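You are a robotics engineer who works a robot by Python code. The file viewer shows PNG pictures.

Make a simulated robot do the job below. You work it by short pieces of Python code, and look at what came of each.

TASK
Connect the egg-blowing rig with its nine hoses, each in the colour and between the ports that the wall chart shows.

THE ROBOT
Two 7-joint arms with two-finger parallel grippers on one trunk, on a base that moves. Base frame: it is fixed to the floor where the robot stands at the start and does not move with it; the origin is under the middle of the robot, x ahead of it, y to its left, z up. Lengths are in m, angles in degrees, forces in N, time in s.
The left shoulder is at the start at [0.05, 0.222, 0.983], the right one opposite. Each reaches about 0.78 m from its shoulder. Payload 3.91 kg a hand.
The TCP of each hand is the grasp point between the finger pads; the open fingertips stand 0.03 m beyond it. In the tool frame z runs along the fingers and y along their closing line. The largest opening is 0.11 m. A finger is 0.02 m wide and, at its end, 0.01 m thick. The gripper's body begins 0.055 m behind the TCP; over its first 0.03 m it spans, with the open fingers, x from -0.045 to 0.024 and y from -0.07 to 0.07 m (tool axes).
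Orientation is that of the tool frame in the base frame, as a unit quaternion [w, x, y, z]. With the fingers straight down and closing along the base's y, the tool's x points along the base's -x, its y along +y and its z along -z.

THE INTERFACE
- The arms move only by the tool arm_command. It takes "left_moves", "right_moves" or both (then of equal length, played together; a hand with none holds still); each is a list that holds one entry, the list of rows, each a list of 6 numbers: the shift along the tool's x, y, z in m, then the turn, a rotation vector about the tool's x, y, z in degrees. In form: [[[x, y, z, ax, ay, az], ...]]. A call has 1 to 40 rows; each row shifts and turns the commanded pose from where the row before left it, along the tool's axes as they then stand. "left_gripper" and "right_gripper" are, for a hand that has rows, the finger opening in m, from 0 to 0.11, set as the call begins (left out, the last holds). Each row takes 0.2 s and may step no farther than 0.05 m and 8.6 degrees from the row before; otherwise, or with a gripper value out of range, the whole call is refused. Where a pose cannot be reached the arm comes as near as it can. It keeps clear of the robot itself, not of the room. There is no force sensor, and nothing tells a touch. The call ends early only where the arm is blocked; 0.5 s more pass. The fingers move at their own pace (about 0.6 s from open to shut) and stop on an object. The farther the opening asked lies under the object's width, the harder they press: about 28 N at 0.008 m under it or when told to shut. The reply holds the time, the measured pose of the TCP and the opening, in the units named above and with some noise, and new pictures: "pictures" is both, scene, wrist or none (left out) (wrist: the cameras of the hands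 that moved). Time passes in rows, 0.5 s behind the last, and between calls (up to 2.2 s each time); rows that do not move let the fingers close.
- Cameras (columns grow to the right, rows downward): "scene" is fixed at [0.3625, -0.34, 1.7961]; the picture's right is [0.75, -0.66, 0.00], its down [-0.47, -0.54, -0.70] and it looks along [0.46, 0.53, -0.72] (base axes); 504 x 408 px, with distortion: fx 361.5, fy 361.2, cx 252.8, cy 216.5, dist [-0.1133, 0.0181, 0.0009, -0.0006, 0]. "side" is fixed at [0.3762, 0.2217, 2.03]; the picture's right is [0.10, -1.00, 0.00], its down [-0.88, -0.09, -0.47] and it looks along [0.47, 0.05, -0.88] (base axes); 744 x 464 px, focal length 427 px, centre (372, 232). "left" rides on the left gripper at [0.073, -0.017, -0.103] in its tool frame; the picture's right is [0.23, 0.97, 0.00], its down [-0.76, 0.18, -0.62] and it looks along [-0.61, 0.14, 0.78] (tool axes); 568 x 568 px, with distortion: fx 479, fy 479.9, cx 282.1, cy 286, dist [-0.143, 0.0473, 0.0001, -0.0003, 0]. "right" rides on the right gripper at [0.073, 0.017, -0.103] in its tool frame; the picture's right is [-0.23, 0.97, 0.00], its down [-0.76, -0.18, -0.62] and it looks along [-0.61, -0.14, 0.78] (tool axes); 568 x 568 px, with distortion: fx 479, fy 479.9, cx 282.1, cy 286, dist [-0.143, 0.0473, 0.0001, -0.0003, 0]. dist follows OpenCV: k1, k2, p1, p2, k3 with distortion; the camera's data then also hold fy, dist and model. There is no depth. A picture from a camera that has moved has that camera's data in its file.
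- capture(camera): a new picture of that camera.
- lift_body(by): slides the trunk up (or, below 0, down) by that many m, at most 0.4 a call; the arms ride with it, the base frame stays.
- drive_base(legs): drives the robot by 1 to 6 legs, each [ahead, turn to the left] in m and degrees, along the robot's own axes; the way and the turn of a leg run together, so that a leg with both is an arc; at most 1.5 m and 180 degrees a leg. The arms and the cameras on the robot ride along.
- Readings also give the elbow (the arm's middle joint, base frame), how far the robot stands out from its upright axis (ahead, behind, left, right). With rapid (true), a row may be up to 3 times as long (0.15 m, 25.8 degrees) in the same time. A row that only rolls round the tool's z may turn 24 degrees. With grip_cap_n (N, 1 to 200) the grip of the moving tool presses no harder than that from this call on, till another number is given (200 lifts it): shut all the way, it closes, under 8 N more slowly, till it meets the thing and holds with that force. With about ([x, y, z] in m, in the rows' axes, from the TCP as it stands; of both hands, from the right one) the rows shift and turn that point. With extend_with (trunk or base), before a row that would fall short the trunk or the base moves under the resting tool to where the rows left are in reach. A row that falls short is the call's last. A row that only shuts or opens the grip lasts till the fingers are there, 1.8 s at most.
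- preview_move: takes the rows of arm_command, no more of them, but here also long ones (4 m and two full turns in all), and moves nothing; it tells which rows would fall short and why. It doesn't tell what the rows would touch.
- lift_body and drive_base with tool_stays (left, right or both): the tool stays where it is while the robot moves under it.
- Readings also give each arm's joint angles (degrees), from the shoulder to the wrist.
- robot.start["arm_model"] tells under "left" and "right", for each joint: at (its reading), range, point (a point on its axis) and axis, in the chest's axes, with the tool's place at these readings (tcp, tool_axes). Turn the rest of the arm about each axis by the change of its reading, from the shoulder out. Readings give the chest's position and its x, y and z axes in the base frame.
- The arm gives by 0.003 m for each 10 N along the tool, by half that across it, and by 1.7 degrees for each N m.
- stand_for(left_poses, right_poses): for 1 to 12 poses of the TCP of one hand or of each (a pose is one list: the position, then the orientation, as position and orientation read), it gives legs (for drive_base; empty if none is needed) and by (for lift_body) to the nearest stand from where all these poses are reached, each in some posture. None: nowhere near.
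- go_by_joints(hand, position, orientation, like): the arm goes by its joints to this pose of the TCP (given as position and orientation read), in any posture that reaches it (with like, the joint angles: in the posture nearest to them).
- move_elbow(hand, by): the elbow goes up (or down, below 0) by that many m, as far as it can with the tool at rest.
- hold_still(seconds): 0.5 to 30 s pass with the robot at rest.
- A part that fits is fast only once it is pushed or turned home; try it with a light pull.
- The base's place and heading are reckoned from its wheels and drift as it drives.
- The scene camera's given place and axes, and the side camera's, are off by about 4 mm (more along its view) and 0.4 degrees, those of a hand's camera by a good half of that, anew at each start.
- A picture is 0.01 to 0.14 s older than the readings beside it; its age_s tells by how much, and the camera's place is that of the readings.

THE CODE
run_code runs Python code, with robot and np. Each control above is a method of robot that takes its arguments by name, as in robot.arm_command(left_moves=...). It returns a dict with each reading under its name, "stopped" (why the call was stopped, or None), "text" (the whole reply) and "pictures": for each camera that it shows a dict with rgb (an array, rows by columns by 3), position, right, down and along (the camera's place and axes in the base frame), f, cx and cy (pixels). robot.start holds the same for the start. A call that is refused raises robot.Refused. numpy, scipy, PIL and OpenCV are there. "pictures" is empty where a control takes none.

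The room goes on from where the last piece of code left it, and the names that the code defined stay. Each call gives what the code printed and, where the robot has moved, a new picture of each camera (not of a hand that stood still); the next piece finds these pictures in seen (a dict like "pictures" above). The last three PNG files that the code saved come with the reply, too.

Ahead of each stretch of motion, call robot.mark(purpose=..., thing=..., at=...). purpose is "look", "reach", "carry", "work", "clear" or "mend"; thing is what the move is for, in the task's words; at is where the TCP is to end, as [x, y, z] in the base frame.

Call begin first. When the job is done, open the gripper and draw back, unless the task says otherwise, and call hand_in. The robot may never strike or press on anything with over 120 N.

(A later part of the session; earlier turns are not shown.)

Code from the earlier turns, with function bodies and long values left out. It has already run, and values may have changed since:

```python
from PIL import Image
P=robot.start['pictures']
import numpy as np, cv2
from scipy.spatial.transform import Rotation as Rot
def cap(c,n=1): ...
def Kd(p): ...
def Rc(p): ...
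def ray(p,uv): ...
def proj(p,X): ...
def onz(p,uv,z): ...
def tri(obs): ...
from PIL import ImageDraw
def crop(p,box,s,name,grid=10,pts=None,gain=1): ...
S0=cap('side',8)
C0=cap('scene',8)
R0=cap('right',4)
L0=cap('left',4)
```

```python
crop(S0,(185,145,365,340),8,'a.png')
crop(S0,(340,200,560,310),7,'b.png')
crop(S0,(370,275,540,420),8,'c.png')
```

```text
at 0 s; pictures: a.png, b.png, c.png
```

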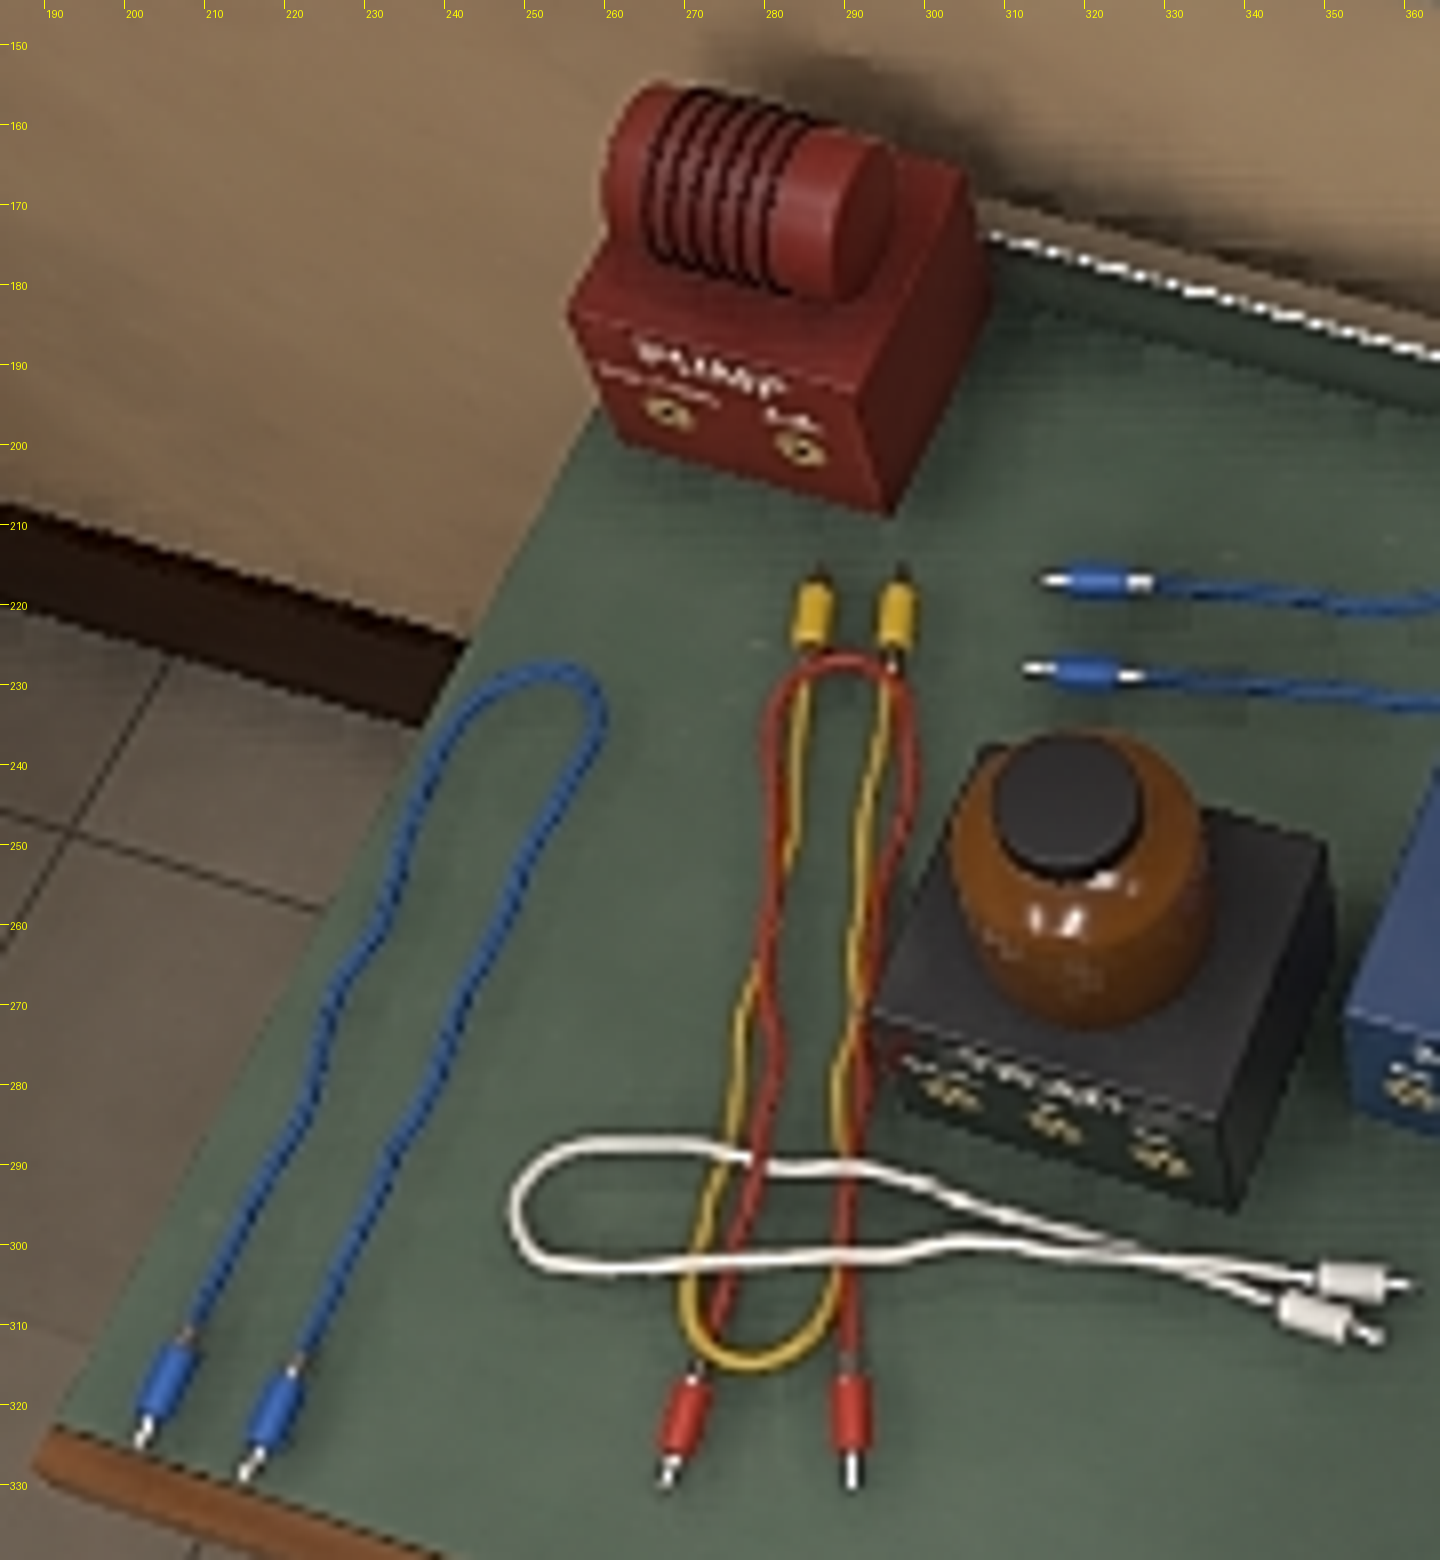

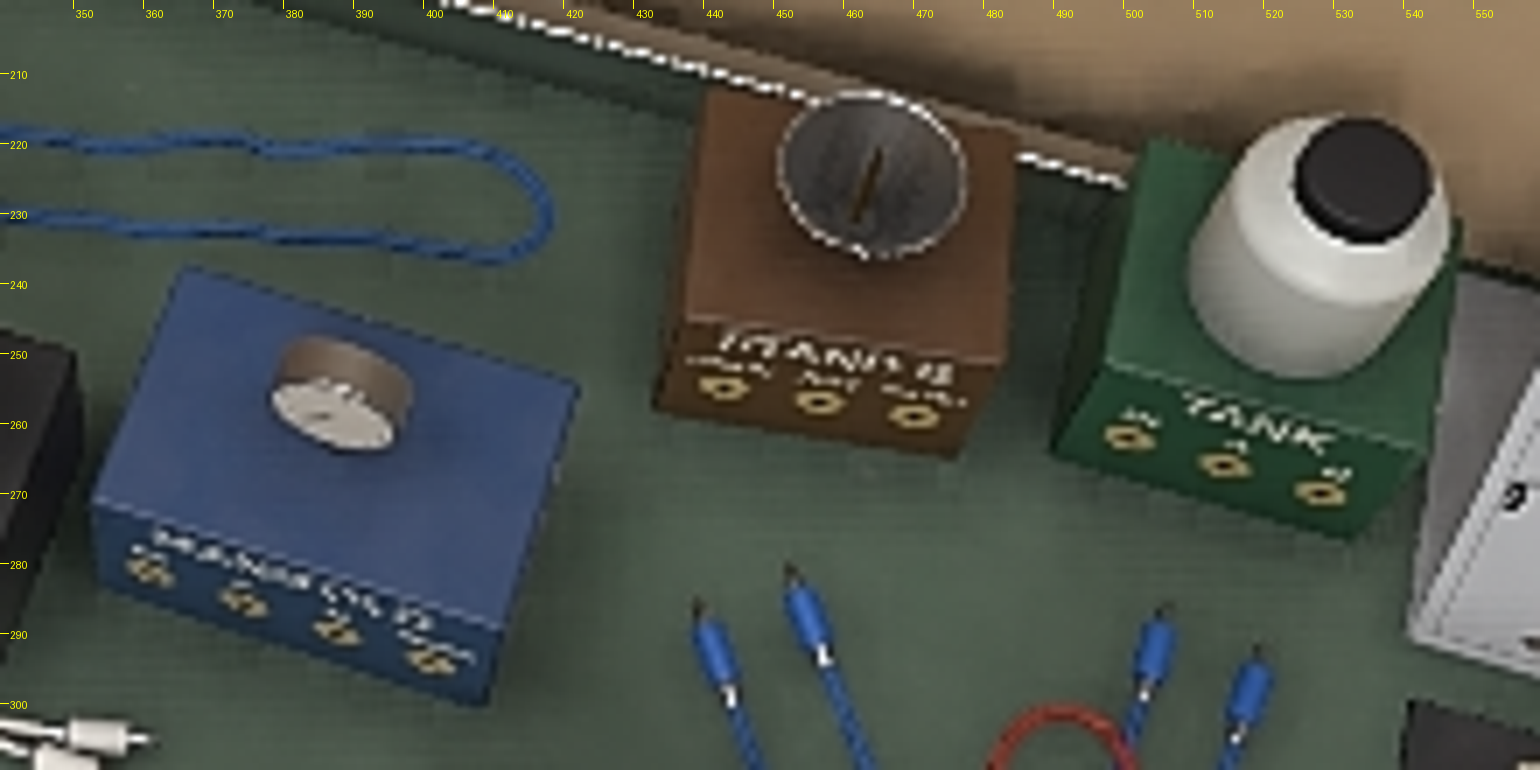

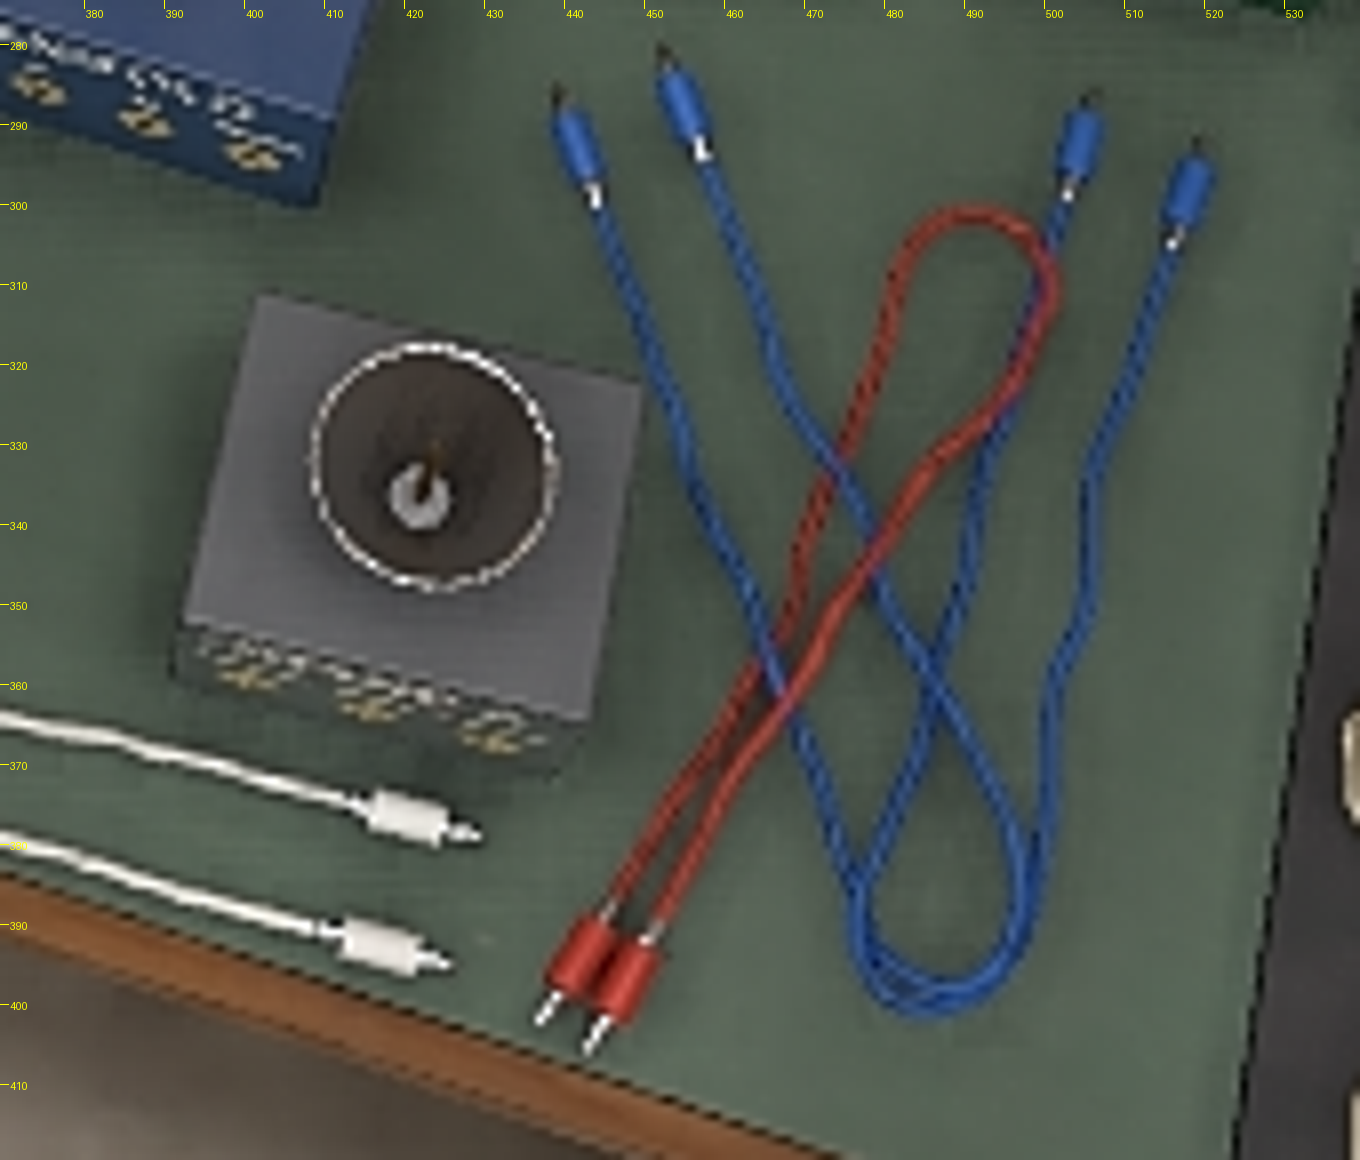

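```python
def cv(box,s): return lambda X,Y:(box[0]+X/s-.5,box[1]+Y/s-.5)
sa=cv((185,145),8);sb=cv((340,200),7);sc=cv((370,275),8);ca=cv((120,130),8);cb=cv((190,230),6);rc=cv((200,130),4)
M={
'bL1':(sa(165,1380),ca(143,602)),'bL2':(sa(275,1410),ca(173,655)),
'rL1':(sa(684,1417),ca(353,812)),'rL2':(sa(852,1413),ca(440,878)),
'y1':(sa(812,613),ca(895,473)),'y2':(sa(897,613),ca(943,505)),
'bB1':(sa(1097,580),ca(1078,557)),'bB2':(sa(1083,671),ca(1016,601)),
'wM1':(sa(1352,1280),ca(796,1035)),'wM2':(sa(1313,1317),ca(750,1035)),
'wF1':(sc(407,818),cb(136,627)),'wF2':(sc(379,948),cb(56,670)),
'rR1':(sc(580,955),cb(146,770)),'rR2':(sc(628,980),cb(153,803)),
'bM1':(sc(578,146),cb(577,406)),'bM2':(sc(683,101),cb(657,433)),
'bR1':(sc(1080,145),cb(874,634)),'bR2':(sc(1188,190),cb(917,708)),
'P_suc':(sa(668,412),ca(917,303)),'P_air':(sa(800,448),ca(968,363)),
'P_TFL':(sa(568,313),ca(889,188)),'P_TFR':(sa(855,385),ca(1000,315)),'P_BFR':(sa(890,517),ca(1003,455)),'P_TBR':(sa(965,168),ca(1197,245)),
'T_out':(sa(950,1095),ca(667,730)),'T_A':(sa(1055,1125),ca(703,790)),'T_B':(sa(1160,1160),ca(740,857)),
'T_TFL':(sa(876,1010),ca(633,613)),'T_TFR':(sa(1218,1117),ca(765,808)),'T_BFR':(sa(1232,1215),ca(775,948)),'T_TBR':(sa(1326,842),ca(998,713)),
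'M_in':(sb(150,570),ca(930,930)),'M_A':(sb(243,602),ca(975,1000)),'M_B':(sb(337,631),ca(1020,1072)),'M_tank':(sb(430,661),ca(1068,1147)),
'M_TFL':(sb(92,497),ca(903,803)),'M_TFR':(sb(503,628),ca(1100,1107)),'M_BFR':(sb(487,707),ca(1102,1240)),'M_TBR':(sb(580,386),ca(1355,993)),
'B_drain':(sb(724,387),cb(722,255)),'B_air':(sb(820,402),cb(776,304)),'B_water':(sb(914,417),cb(831,357)),
'B_TFL':(sb(686,315),cb(703,160)),'B_TFR':(sb(1004,362),cb(886,332)),'B_BFR':(sb(957,460),cb(858,425)),'B_TBR':(sb(1020,132),cb(1040,213)),
'K_in':(sb(1130,437),cb(967,475)),'K_A':(sb(1225,465),cb(1021,541)),'K_B':(sb(1320,492),cb(1077,610)),
'K_TFL':(sb(1107,358),cb(961,378)),'K_TFR':(sb(1427,452),cb(1146,594)),'K_BFR':(sb(1354,542),cb(1097,686)),
'A_drain':(sc(250,675),cb(115,470)),'A_air':(sc(368,706),cb(155,535)),'A_water':(sc(487,737),cb(195,602)),
'A_TFL':(sc(184,620),cb(83,378)),'A_TFR':(sc(588,720),cb(222,587)),'A_TBR':(sc(643,385),cb(430,472)),'A_TBL':(sc(259,294),cb(277,275)),
'T_cap':(sa(1067,803),ca(797,490)),'K_cap':(sb(1364,176),cb(1198,310)),'A_fun':(sc(433,467),cb(249,373)),'B_fun':(sb(872,173),cb(885,133)),
'corner':(sa(50,1425),ca(84,592)),
}
np.set_printoptions(precision=4,suppress=True,linewidth=150)
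X0={}
for k,(a,b) in M.items():
    X0[k],e=tri([(S0,a),(C0,b)]); print(k,X0[k],e)
for k,uv in {'wF1':rc(968,332),'rR1':rc(700,237),'rR2':rc(632,230),'A_water':rc(907,498),'A_air':rc(1080,488),'A_TFR':rc(850,662)}.items():
    print(k,tri([(S0,M[k][0]),(C0,M[k][1]),(R0,uv)]),proj(R0,X0[k]),uv)
```

```text
bL1 [0.6996 0.7501 0.7973] [0.006, 0.006]
bL2 [0.6929 0.7071 0.7961] [0.0059, 0.0059]
rL1 [0.7053 0.5563 0.797 ] [0.0052, 0.0052]
rL2 [0.7138 0.4952 0.7964] [0.0044, 0.0044]
y1 [1.0443 0.5742 0.7997] [0.0051, 0.0051]
y2 [1.0483 0.5395 0.7984] [0.0052, 0.0052]
bB1 [1.0687 0.458  0.806 ] [0.0043, 0.0043]
bB2 [1.028 0.458 0.801] [0.0045, 0.0045]
wM1 [0.7832 0.3181 0.7943] [0.0041, 0.0041]
wM2 [0.7676 0.3309 0.7949] [0.0039, 0.0039]
wF1 [0.5955 0.1084 0.7929] [0.0028, 0.0028]
wF2 [0.552  0.116  0.7921] [0.0027, 0.0027]
rR1 [0.5559 0.0474 0.7904] [0.0034, 0.0034]
rR2 [0.5486 0.0314 0.793 ] [0.0039, 0.0039]
bM1 [0.8474 0.0548 0.7963] [0.0024, 0.0024]
bM2 [0.8689 0.0153 0.7957] [0.0033, 0.0033]
bR1 [ 0.8675 -0.1361  0.7934] [0.0024, 0.0024]
bR2 [ 0.8532 -0.1759  0.7937] [0.0024, 0.0024]
P_suc [1.1147 0.642  0.8352] [0.0044, 0.0044]
P_air [1.102  0.5837 0.8362] [0.0043, 0.0043]
P_TFL [1.1231 0.6728 0.8903] [0.0045, 0.0045]
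P_TFR [1.0991 0.5515 0.8898] [0.0056, 0.0056]
P_BFR [1.0974 0.5515 0.7955] [0.0037, 0.0037]
P_TBR [1.2083 0.5251 0.8938] [0.0039, 0.0039]
T_out [0.829  0.4736 0.8315] [0.0031, 0.0031]
T_A [0.8204 0.4326 0.831 ] [0.0038, 0.0038]
T_B [0.8114 0.3923 0.827 ] [0.0043, 0.0043]
T_TFL [0.8337 0.4934 0.8912] [0.0054, 0.0054]
T_TFR [0.8102 0.3662 0.8818] [0.0037, 0.0037]
T_BFR [0.8073 0.3671 0.7887] [0.0032, 0.0032]
T_TBR [0.9194 0.3406 0.8866] [0.0044, 0.0044]
M_in [0.8466 0.3018 0.8306] [0.004, 0.004]
M_A [0.8373 0.2608 0.8284] [0.0035, 0.0035]
M_B [0.828  0.2198 0.8275] [0.0039, 0.0039]
M_tank [0.8194 0.1795 0.8248] [0.0039, 0.0039]
M_TFL [0.8537 0.3254 0.8879] [0.004, 0.004]
M_TFR [0.8134 0.1532 0.8854] [0.0044, 0.0044]
M_BFR [0.8135 0.1523 0.7926] [0.0032, 0.0032]
M_TBR [0.9248 0.1268 0.888 ] [0.0032, 0.0032]
B_drain [0.9597 0.0582 0.8274] [0.0033, 0.0033]
B_air [0.9558 0.016  0.8298] [0.0027, 0.0027]
B_water [ 0.9532 -0.0254  0.8288] [0.0026, 0.0026]
B_TFL [0.9628 0.0832 0.8856] [0.0041, 0.0041]
B_TFR [ 0.9544 -0.0519  0.8832] [0.0045, 0.0045]
B_BFR [ 0.9516 -0.0519  0.794 ] [0.0016, 0.0016]
B_TBR [ 1.0661 -0.0604  0.8903] [0.0031, 0.0031]
K_in [ 0.951  -0.1189  0.8309] [0.0032, 0.0032]
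K_A [ 0.9427 -0.1603  0.829 ] [0.0029, 0.0029]
K_B [ 0.9353 -0.2017  0.8258] [0.0029, 0.0029]
K_TFL [ 0.9598 -0.095   0.8852] [0.0042, 0.0042]
K_TFR [ 0.931  -0.227   0.8844] [0.0026, 0.0026]
K_BFR [ 0.9304 -0.2283  0.7889] [0.0021, 0.0021]
A_drain [0.6307 0.1676 0.829 ] [0.0031, 0.0031]
A_air [0.6247 0.1265 0.8268] [0.0031, 0.0031]
A_water [0.6181 0.0855 0.8261] [0.0034, 0.0034]
A_TFL [0.6355 0.1929 0.8795] [0.0031, 0.0031]
A_TFR [0.6165 0.059  0.8816] [0.0023, 0.0023]
A_TBR [0.7301 0.0422 0.8791] [0.0033, 0.0033]
A_TBL [0.7466 0.1757 0.8839] [0.0046, 0.0046]
T_cap [0.8771 0.4195 0.9886] [0.004, 0.004]
K_cap [ 1.0005 -0.1726  0.9875] [0.0025, 0.0025]
A_fun [0.682  0.1171 0.9263] [0.0028, 0.0028]
B_fun [1.0154 0.0122 0.9308] [0.003, 0.003]
corner [0.684  0.7948 0.7811] [0.005, 0.005]
wF1 (array([0.5959, 0.108 , 0.7875]), [0.0033, 0.0034, 0.0028]) [445.9554 216.1034] (441.5, 212.5)
rR1 (array([0.5558, 0.0461, 0.7869]), [0.0041, 0.0038, 0.0035]) [380.0299 191.3908] (374.5, 188.75)
rR2 (array([0.5484, 0.03  , 0.7903]), [0.0045, 0.004, 0.0033]) [362.7014 189.1546] (357.5, 187.0)
A_water (array([0.6187, 0.0846, 0.8202]), [0.004, 0.0043, 0.0036]) [432.184  258.1503] (426.25, 254.0)
A_air (array([0.6255, 0.1264, 0.8199]), [0.0038, 0.004, 0.003]) [474.5932 256.3644] (469.5, 251.5)
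A_TFR (array([0.617 , 0.0582, 0.8768]), [0.0028, 0.0033, 0.0031]) [417.4298 299.1444] (412.0, 295.0)
at 0 s; pictures: none, as the robot has not moved
```

```python
TH=np.radians(-12.3); U=np.array([np.cos(TH),np.sin(TH),0]); V=np.array([-np.sin(TH),np.cos(TH),0]); Z=np.array([0,0,1.])
def uv(X): X=np.array(X); return np.array([X@U,X@V,X[2]])
def xy(u,v,z=0): return u*U+v*V+z*Z
for k in X0: print(k,uv(X0[k]))
print('feet',uv(onz(L0,(392,198),0)),uv(onz(L0,(70,58),0)),uv(onz(R0,(228,58),0)))
print('edge',[uv(onz(R0,p,0.78)) for p in [(100,155),(300,152),(100,135),(300,131),(300,121)]])
for z in (0.1,0.15,0.2,0.25): print(z,uv(onz(L0,(250,205),z)),uv(onz(L0,(25,115),z)),uv(onz(L0,(400,262),z)))
def quat(R): q=Rot.from_matrix(R).as_quat(); return [float(q[3]),float(q[0]),float(q[1]),float(q[2])]
def Rq(q): return Rot.from_quat([q[1],q[2],q[3],q[0]]).as_matrix()
def Rtool(head,pitch,top=True):
    h=np.radians(head);p=np.radians(pitch); f=np.array([np.cos(h),np.sin(h),0])
    z=f*np.sin(p)-Z*np.cos(p); x=f*np.cos(p)+Z*np.sin(p)
    if not top: x=-x
    return np.array([x,np.cross(z,x),z]).T
for pitch in (0,30,45):
    R=Rtool(-12,pitch); p=X0['P_air']-0.015*U-0.024*R[:,2]
    r=robot.stand_for(left_poses=[list(map(float,p))+quat(R)]); print(pitch,r if r is None else {k:v for k,v in r.items() if k!='pictures'})
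crop(L0,(0,0,568,400),2.5,'a.png',grid=20,gain=1.6)
crop(C0,(0,180,220,408),5,'b.png',grid=20,gain=1.3)
```

```text
bL1 [0.5237 0.8819 0.7973]
bL2 [0.5263 0.8384 0.7961]
rL1 [0.5706 0.6938 0.797 ]
rL2 [0.5919 0.6359 0.7964]
y1 [0.898  0.7835 0.7997]
y2 [0.9093 0.7505 0.7984]
bB1 [0.9466 0.6751 0.806 ]
bB2 [0.9068 0.6665 0.801 ]
wM1 [0.6975 0.4777 0.7943]
wM2 [0.6795 0.4868 0.7949]
wF1 [0.5587 0.2328 0.7929]
wF2 [0.5146 0.2309 0.7921]
rR1 [0.5331 0.1647 0.7904]
rR2 [0.5294 0.1475 0.793 ]
bM1 [0.8163 0.2341 0.7963]
bM2 [0.8457 0.2    0.7957]
bR1 [0.8766 0.0518 0.7934]
bR2 [0.8711 0.0099 0.7937]
P_suc [0.9524 0.8648 0.8352]
P_air [0.9523 0.8051 0.8362]
P_TFL [0.954  0.8966 0.8903]
P_TFR [0.9564 0.773  0.8898]
P_BFR [0.9547 0.7727 0.7955]
P_TBR [1.0687 0.7705 0.8938]
T_out [0.7091 0.6393 0.8315]
T_A [0.7094 0.5975 0.831 ]
T_B [0.7092 0.5561 0.827 ]
T_TFL [0.7094 0.6596 0.8912]
T_TFR [0.7136 0.5304 0.8818]
T_BFR [0.7106 0.5306 0.7887]
T_TBR [0.8257 0.5287 0.8866]
M_in [0.7629 0.4753 0.8306]
M_A [0.7625 0.4332 0.8284]
M_B [0.7621 0.3912 0.8275]
M_tank [0.7623 0.3499 0.8248]
M_TFL [0.7647 0.4998 0.8879]
M_TFR [0.762  0.323  0.8854]
M_BFR [0.7624 0.3222 0.7926]
M_TBR [0.8765 0.3209 0.888 ]
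B_drain [0.9253 0.2613 0.8274]
B_air [0.9305 0.2193 0.8298]
B_water [0.9367 0.1782 0.8288]
B_TFL [0.923  0.2864 0.8856]
B_TFR [0.9435 0.1526 0.8832]
B_BFR [0.9408 0.152  0.794 ]
B_TBR [1.0545 0.1681 0.8903]
K_in [0.9545 0.0864 0.8309]
K_A [0.9552 0.0442 0.829 ]
K_B [0.9568 0.0021 0.8258]
K_TFL [0.958  0.1116 0.8852]
K_TFR [ 0.958  -0.0235  0.8844]
K_BFR [ 0.9577 -0.0249  0.7889]
A_drain [0.5805 0.2981 0.829 ]
A_air [0.5834 0.2567 0.8268]
A_water [0.5857 0.2152 0.8261]
A_TFL [0.5799 0.3238 0.8795]
A_TFR [0.5898 0.189  0.8816]
A_TBR [0.7044 0.1968 0.8791]
A_TBL [0.692  0.3308 0.8839]
T_cap [0.7676 0.5967 0.9886]
K_cap [1.0143 0.0445 0.9875]
A_fun [0.6414 0.2597 0.9263]
B_fun [0.9895 0.2282 0.9308]
corner [0.499  0.9223 0.7811]
feet [0.5979 0.8895 0.    ] [ 0.6004 -0.0524  0.    ] [ 0.5832 -0.0572  0.    ]
edge [array([ 0.4952, -0.0982,  0.78  ]), array([0.4975, 0.0889, 0.78  ]), array([ 0.4758, -0.0937,  0.78  ]), array([0.4775, 0.0888, 0.78  ]), array([0.4682, 0.0887, 0.78  ])]
0.1 [0.7451 0.5082 0.1   ] [ 0.7436 -0.1019  0.1   ] [0.729  0.9817 0.1   ]
0.15 [0.7185 0.4998 0.15  ] [ 0.717  -0.0836  0.15  ] [0.703  0.9525 0.15  ]
0.2 [0.6919 0.4914 0.2   ] [ 0.6905 -0.0652  0.2   ] [0.6771 0.9234 0.2   ]
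0.25 [0.6652 0.483  0.25  ] [ 0.6639 -0.0469  0.25  ] [0.6512 0.8942 0.25  ]
0 {'stopped': None, 'text': 'legs: [[0.0, 53.1], [0.75, 0.0], [0.0, -113.1]]\nby: -0.1', 'legs': [[0.0, 53.1], [0.75, 0.0], [0.0, -113.1]], 'by': -0.1}
30 {'stopped': None, 'text': 'legs: [[0.0, 45.0], [0.5303, 0.0], [0.0, -75.0]]\nby: 0.0', 'legs': [[0.0, 45.0], [0.5303, 0.0], [0.0, -75.0]], 'by': 0.0}
45 {'stopped': None, 'text': 'legs: [[0.0, 38.7], [0.4802, 0.0], [0.0, -53.7]]\nby: 0.0', 'legs': [[0.0, 38.7], [0.4802, 0.0], [0.0, -53.7]], 'by': 0.0}
at 0 s; pictures: scene, side, a.png, b.png
```

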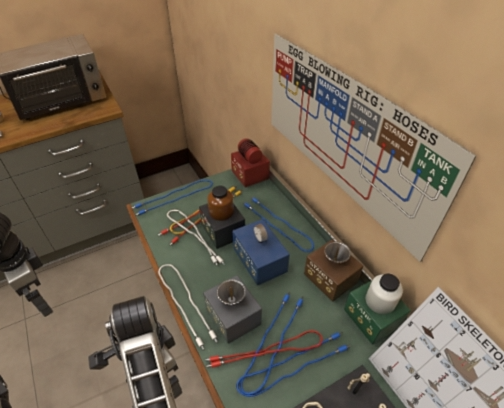

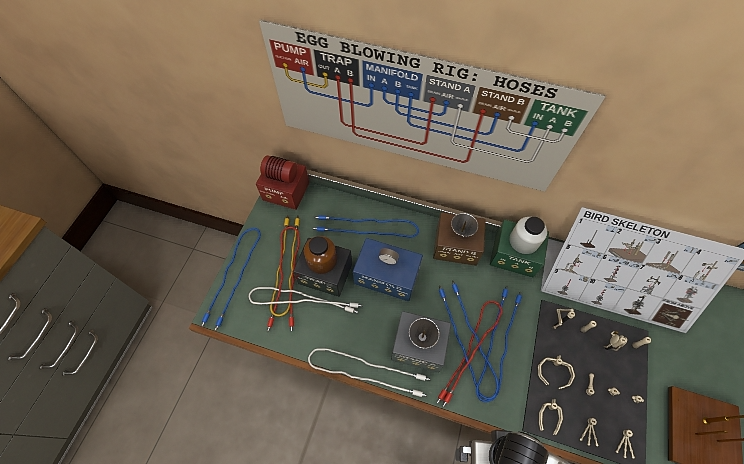

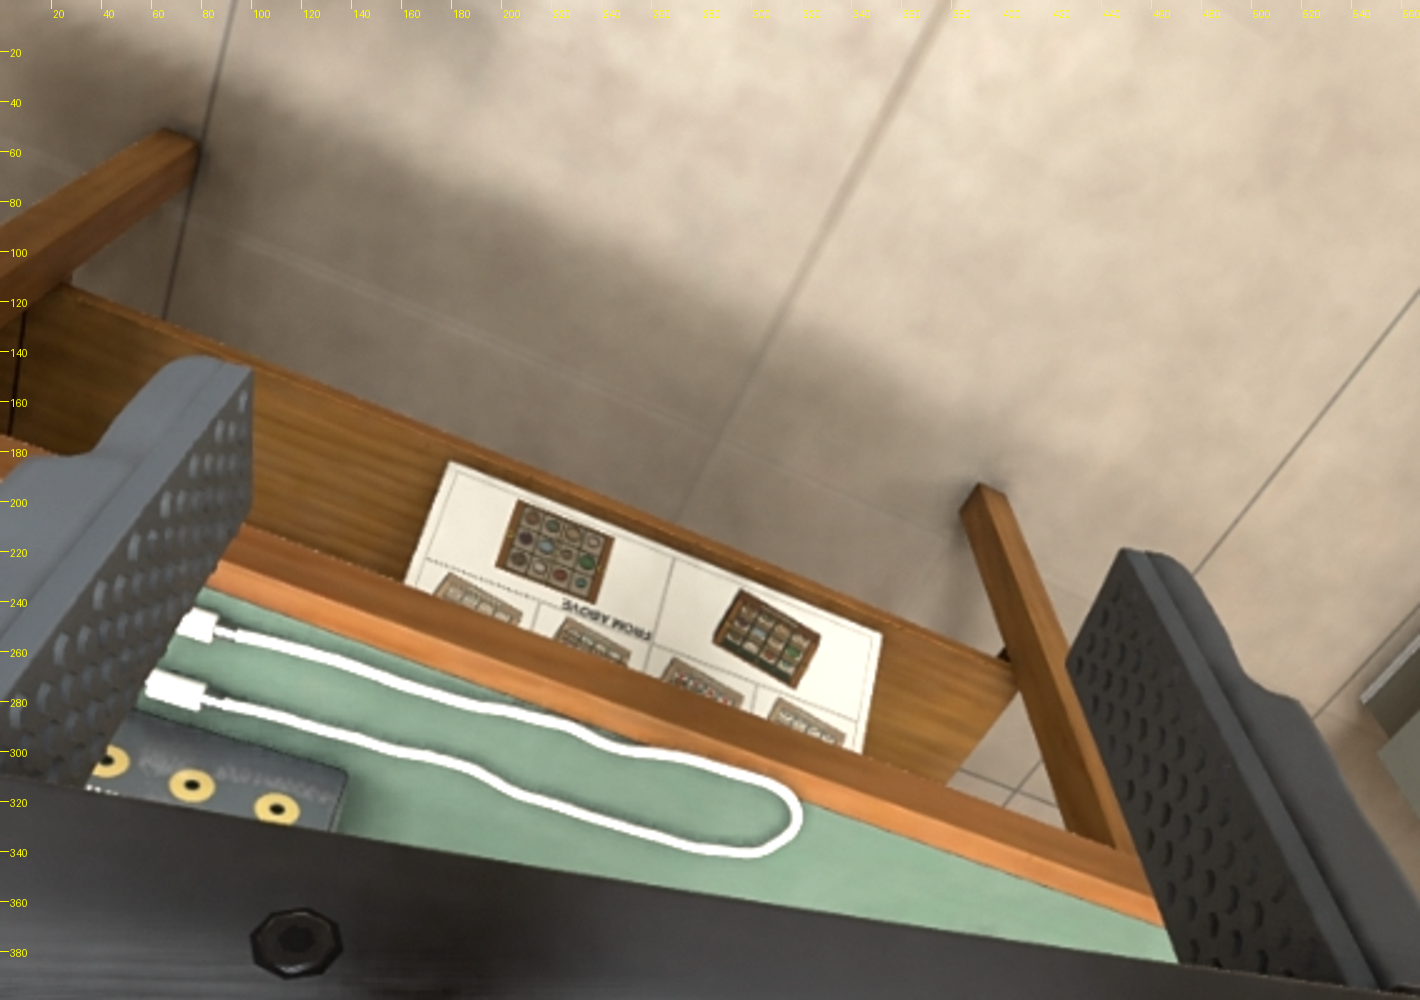

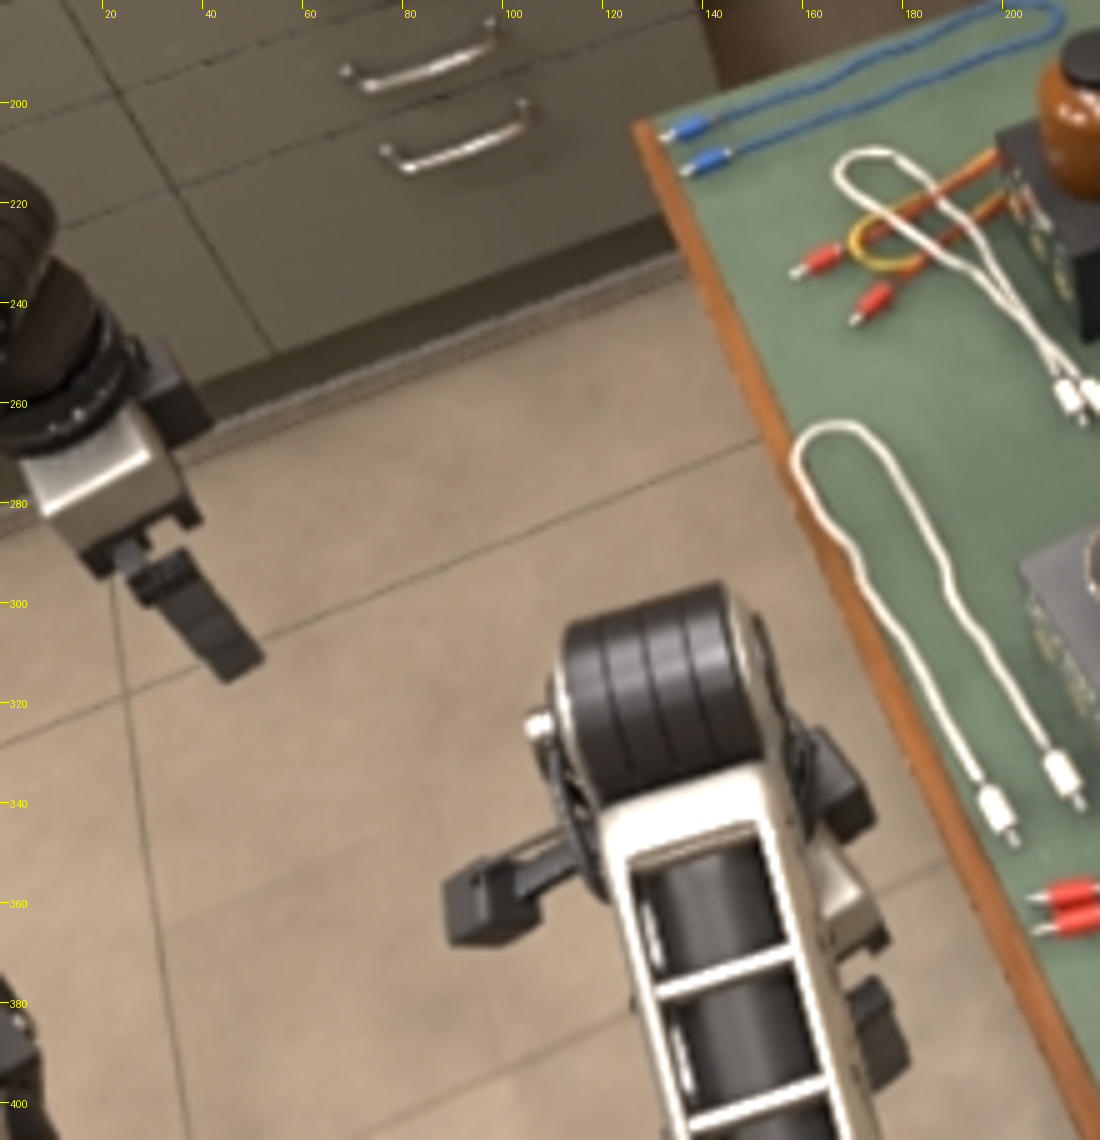

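```python
def endof(legs,st=(-0.0034,-0.0006,-0.1)):
    x,y,h=st
    for a,t in legs:
        h0=np.radians(h);dt=np.radians(t)
        if abs(dt)<1e-6: x+=a*np.cos(h0);y+=a*np.sin(h0)
        else: x+=a/dt*(np.sin(h0+dt)-np.sin(h0)); y-=a/dt*(np.cos(h0+dt)-np.cos(h0))
        h+=t
    return x,y,h
def pose(u,v,z,head,pitch,top=True):
    R=Rtool(head-12.3,pitch,top); return list(map(float,xy(u,v,z)-0.024*R[:,2]))+quat(R)
for u in (0.85,0.9,0.93,0.96,1.0,1.05):
  for vv in (0.43,):
    r=robot.stand_for(left_poses=[pose(u,vv+.22,0.82,0,0)],right_poses=[pose(u,vv-.22,0.82,0,0)])
    if r is None or r.get('legs') is None: print(u,r and r['text']); continue
    e=endof(r['legs']); print(u,uv([e[0],e[1],0]),round(e[2]+12.3,1),r['by'])
for u in (0.95,1.0,1.05,1.1,1.15):
    r=robot.stand_for(left_poses=[pose(u,0.5,0.82,0,0)])
    if r is None or r.get('legs') is None: print(u,r and r['text']); continue
    e=endof(r['legs']); print(u,uv([e[0],e[1],0]),round(e[2]+12.3,1),r['by'])
```

```text
0.85 [0.2997 0.3713 0.    ] -2.8 0.0
0.9 legs: None
by: None
0.93 legs: None
by: None
0.96 legs: None
by: None
1.0 legs: None
by: None
1.05 legs: None
by: None
0.95 [0.2997 0.3713 0.    ] -47.8 -0.1
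1.0 [0.2841 0.4444 0.    ] -77.8 0.0
1.05 [0.2841 0.4444 0.    ] -77.8 0.0
1.1 legs: None
by: None
1.15 legs: None
by: None
at 0 s; pictures: scene, side
```

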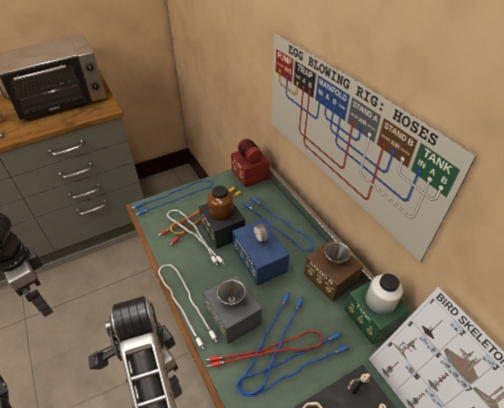

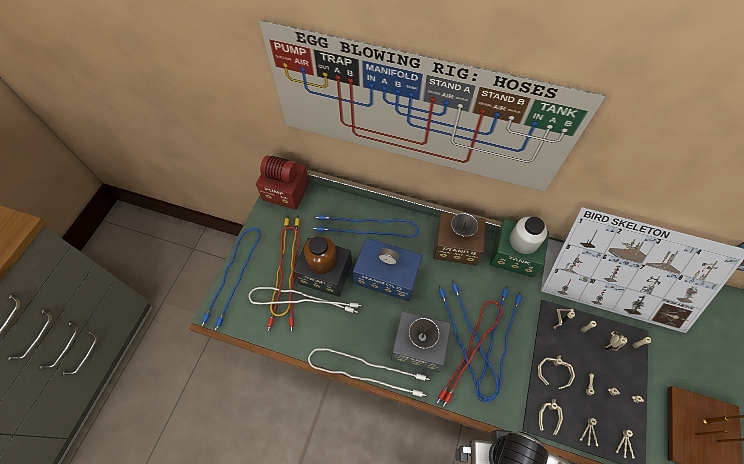

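```python
AM=robot.start['arm_model']
def rod(a,t):
    K=np.array([[0,-a[2],a[1]],[a[2],0,-a[0]],[-a[1],a[0],0]]); return np.eye(3)+np.sin(t)*K+(1-np.cos(t))*K@K
AMn={h:dict(at=np.array(m['at']),rg=np.array(m['range']),pt=np.array(m['point']),ax=np.array(m['axis'])/np.linalg.norm(m['axis'],axis=1)[:,None],tcp=np.array(m['tcp']),R=np.array(m['tool_axes']).T) for h,m in AM.items()}
def fk(h,q):
    m=AMn[h];R=np.eye(3);t=np.zeros(3);pts=[];axs=[]
    for i in range(7):
        pts.append(R@m['pt'][i]+t);axs.append(R@m['ax'][i])
        Ri=rod(m['ax'][i],np.radians(q[i]-m['at'][i])); t=t+R@(m['pt'][i]-Ri@m['pt'][i]); R=R@Ri
    return R@m['tcp']+t,R@m['R'],np.array(pts),np.array(axs)
def ik(h,p,R,q0,it=60,cen=0.0):
    m=AMn[h];q=np.array(q0,float);lo,hi=m['rg'][:,0]+1,m['rg'][:,1]-1
    for k in range(it):
        P,Rr,pts,axs=fk(h,q); e=np.r_[p-P,0.25*Rot.from_matrix(R@Rr.T).as_rotvec()]
        J=np.r_[np.cross(axs,P-pts).T,0.25*axs.T]
        if np.linalg.norm(e)<3e-4 and (cen==0 or k>it*0.6): return q,True
        s=(q-(lo+hi)/2)/((hi-lo)/2); g=-cen*s**7 if k<it*0.6 else 0*s
        w=np.ones(7)
        for rep in range(3):
            Jw=J*w; Ji=Jw.T@np.linalg.inv(Jw@Jw.T+2e-4*np.eye(6)); dq=w*(Ji@e+(np.eye(7)-Ji@Jw)@g)
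            n=np.abs(dq).max(); 
            if n>0.35: dq*=0.35/n
            bad=((q+np.degrees(dq)>hi)&(q>=hi-1e-6))|((q+np.degrees(dq)<lo)&(q<=lo+1e-6))
            if not bad.any(): break
            w[bad]=0
        q=np.clip(q+np.degrees(dq),lo,hi)
    return q,np.linalg.norm(e)<1e-3
def Rz(d): return rod(Z,np.radians(d))
RT=Rz(-12.3)   # table axes -> base frame
def Rg(head,pitch,roll=0,top=True):   # in table axes
    R=Rtool(head,pitch,top); h=np.radians(head); return rod(np.array([np.cos(h),np.sin(h),0]),np.radians(roll))@R
def tochest(st,p,R):  # st=(u,v,heading,z) in table axes
    B=Rz(st[2]); return B.T@(np.array(p)-np.array([st[0],st[1],st[3]])),B.T@R
# obstacles in table axes: boxes (cu,cv,hu,hv,yaw,top), cylinders (u,v,r,top)
BOX={'P':(1.011,0.835,.058,.063,0,.882),'T':(.767,.596,.058,.067,0,.877),'M':(.820,.411,.058,.089,0,.877),'B':(.989,.226,.058,.067,7.8,.877),'K':(1.014,.044,.058,.067,1.5,.877),'A':(.641,.260,.058,.067,3.7,.877),'Pm':(1.011,.835,.04,.05,0,.955),'sheet':(1.0,-.35,.13,.31,0,1.0)}
CYL={'T':(.767,.596,.045,.985),'K':(1.014,.044,.045,.985),'A':(.641,.26,.042,.927),'B':(.989,.226,.042,.927),'G':(.82,.411,.028,.925)}
def sdf(P):
    P=np.atleast_2d(P); D=[];N=[]
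    for k,(cu,cv_,hu,hv,yw,top) in BOX.items():
        Q=(P-[cu,cv_,0])@Rz(yw); d=np.c_[np.abs(Q[:,0])-hu,np.abs(Q[:,1])-hv,Q[:,2]-top]; D.append(np.linalg.norm(np.maximum(d,0),axis=1)+np.minimum(d.max(1),0));N.append(k)
    for k,(cu,cv_,r,top) in CYL.items():
        d=np.c_[np.hypot(P[:,0]-cu,P[:,1]-cv_)-r,P[:,2]-top]; D.append(np.linalg.norm(np.maximum(d,0),axis=1)+np.minimum(d.max(1),0));N.append(k+'cyl')
    d=np.c_[0.468-P[:,0],P[:,1]-.925,P[:,2]-.78]; D.append(np.linalg.norm(np.maximum(d,0),axis=1)+np.minimum(d.max(1),0));N.append('table')
    return np.array(D),N
def boxpts(x0,x1,y0,y1,z0,z1,s=.012):
    g=np.meshgrid(*[np.linspace(a,b,max(2,int((b-a)/s)+1)) for a,b in((x0,x1),(y0,y1),(z0,z1))]); return np.array([a.ravel() for a in g]).T
BODY=np.r_[boxpts(-.045,.024,-.07,.07,-.085,-.055),boxpts(-.045,.035,-.045,.045,-.12,-.085),boxpts(-.075,.045,-.045,.045,-.16,-.115)]
def handclear(h,p,R):
    cam=np.array([.073,-.017 if h=='left' else .017,-.103])+np.array([.61,.14*(-1 if h=='left' else 1),-.78])*.012
    D,N=sdf(BODY@R.T+p); i=D.min(1).argmin(); a=(D.min(),N[i]+':body')
    D,N=sdf(np.array([cam,[0,0,-.19]])@R.T+p); D=D-np.array([.03,.055]); i=D.min(1).argmin(); b=(D.min(),N[i]+(':cam' if D[i].argmin()==0 else ':wrist'))
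    return min(a,b)
def armclear(h,q,st):
    P,R,pts,axs=fk(h,q); B=Rz(st[2]); W=pts@B.T+[st[0],st[1],st[3]]
    S=np.r_[np.linspace(W[1],W[3],7),np.linspace(W[3],W[5],7)]; return sdf(S)[0].min()-.055
rng=np.random.default_rng(0)
SEEDS={h:[rng.uniform(AMn[h]['rg'][:,0]*.7,AMn[h]['rg'][:,1]*.8) for i in range(14)] for h in AMn}
def margin(h,q): rg=AMn[h]['rg']; return np.minimum(q-rg[:,0],rg[:,1]-q).min()
def sols(h,st,p,R):
    pc,Rc_=tochest(st,p,R); out=[]
    if np.linalg.norm(pc-0.19*Rc_[:,2]-AMn[h]['pt'][1])>0.60: return out
    for s in SEEDS[h]:
        q,ok=ik(h,pc,Rc_,s,50,0.3)
        if ok and not any(np.abs(q-o).max()<25 for o in out): out.append(q)
    return sorted(out,key=lambda q:-margin(h,q))
for h in AMn:
    P,R,pts,axs=fk(h,[0,0,0,2,0,0,0]); print(h,P,R,pts)
PORT={k:uv(X0[k]) for k in ['P_suc','P_air','T_out','T_A','T_B','M_in','M_A','M_B','M_tank','B_drain','B_air','B_water','K_in','K_A','K_B','A_drain','A_air','A_water']}
YAW={'P':0,'T':0,'M':0,'B':7.8,'K':1.5,'A':3.7}
for k,p in PORT.items():
    s=k
    for pitch,roll in ((30,0),(40,0),(45,0),(35,-30)):
        R=Rg(YAW[k[0]],pitch,roll); c=min(handclear('left',np.array([p[0]-d,p[1],.818])-.024*R[:,2],R) for d in(.015,.04)); s+=f' | {c[0]:.3f} {c[1]}'
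    print(s)
```

```text
left [ 0.0667  0.222  -0.776 ] [[-0.9994  0.0001  0.0348]
 [ 0.0001  1.     -0.0002]
 [-0.0348 -0.0001 -0.9994]] [[ 0.05    0.1578  0.    ]
 [ 0.05    0.2222  0.    ]
 [ 0.05    0.2222 -0.0894]
 [ 0.07    0.2221 -0.2976]
 [ 0.0532  0.2222 -0.3904]
 [ 0.06    0.2221 -0.5861]
 [ 0.0619  0.2221 -0.6411]]
right [ 0.0665 -0.2222 -0.776 ] [[-0.9994  0.0001  0.035 ]
 [ 0.0001  1.      0.0001]
 [-0.035   0.0001 -0.9994]] [[ 0.05   -0.1578  0.    ]
 [ 0.05   -0.2222  0.    ]
 [ 0.0499 -0.2222 -0.0893]
 [ 0.07   -0.2222 -0.2976]
 [ 0.0532 -0.2222 -0.3904]
 [ 0.0599 -0.2222 -0.5861]
 [ 0.0618 -0.2222 -0.6411]]
P_suc | 0.009 Pm:cam | 0.033 Pm:cam | 0.045 Pm:cam | 0.042 table:body
P_air | 0.009 Pm:cam | 0.033 Pm:cam | 0.045 Pm:cam | 0.018 Pm:cam
T_out | 0.020 Tcyl:cam | 0.042 Tcyl:cam | 0.053 Tcyl:cam | 0.037 table:body
T_A | -0.001 Tcyl:cam | 0.026 Tcyl:cam | 0.039 Tcyl:cam | 0.037 table:body
T_B | -0.001 Tcyl:cam | 0.026 Tcyl:cam | 0.039 Tcyl:cam | 0.026 Tcyl:cam
M_in | 0.008 T:body | 0.009 T:body | 0.011 T:body | -0.034 Tcyl:cam
M_A | 0.027 T:body | 0.027 T:body | 0.028 T:body | -0.004 T:body
M_B | -0.008 A:body | -0.009 A:body | -0.008 A:body | 0.023 A:body
M_tank | -0.022 Acyl:body | -0.027 A:body | -0.035 A:body | 0.002 A:body
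B_drain | 0.000 M:body | -0.001 M:body | -0.001 M:body | -0.029 M:body
B_air | 0.030 Bcyl:cam | 0.030 A:body | 0.015 A:body | -0.003 M:body
B_water | 0.029 Bcyl:cam | 0.032 A:body | 0.018 A:body | 0.022 A:body
K_in | 0.021 Kcyl:cam | 0.038 B:body | 0.043 B:body | 0.011 Bcyl:cam
K_A | 0.000 Kcyl:cam | 0.012 sheet:body | 0.012 sheet:body | 0.030 B:body
K_B | -0.029 sheet:body | -0.029 sheet:body | -0.029 sheet:body | 0.003 sheet:body
A_drain | 0.040 A:body | 0.050 A:body | 0.055 A:body | 0.037 table:body
A_air | 0.029 Acyl:cam | 0.045 Acyl:cam | 0.055 Acyl:cam | 0.037 table:body
A_water | 0.029 Acyl:cam | 0.046 Acyl:cam | 0.055 Acyl:cam | 0.032 Acyl:cam
at 0 s; pictures: none, as the robot has not moved
```

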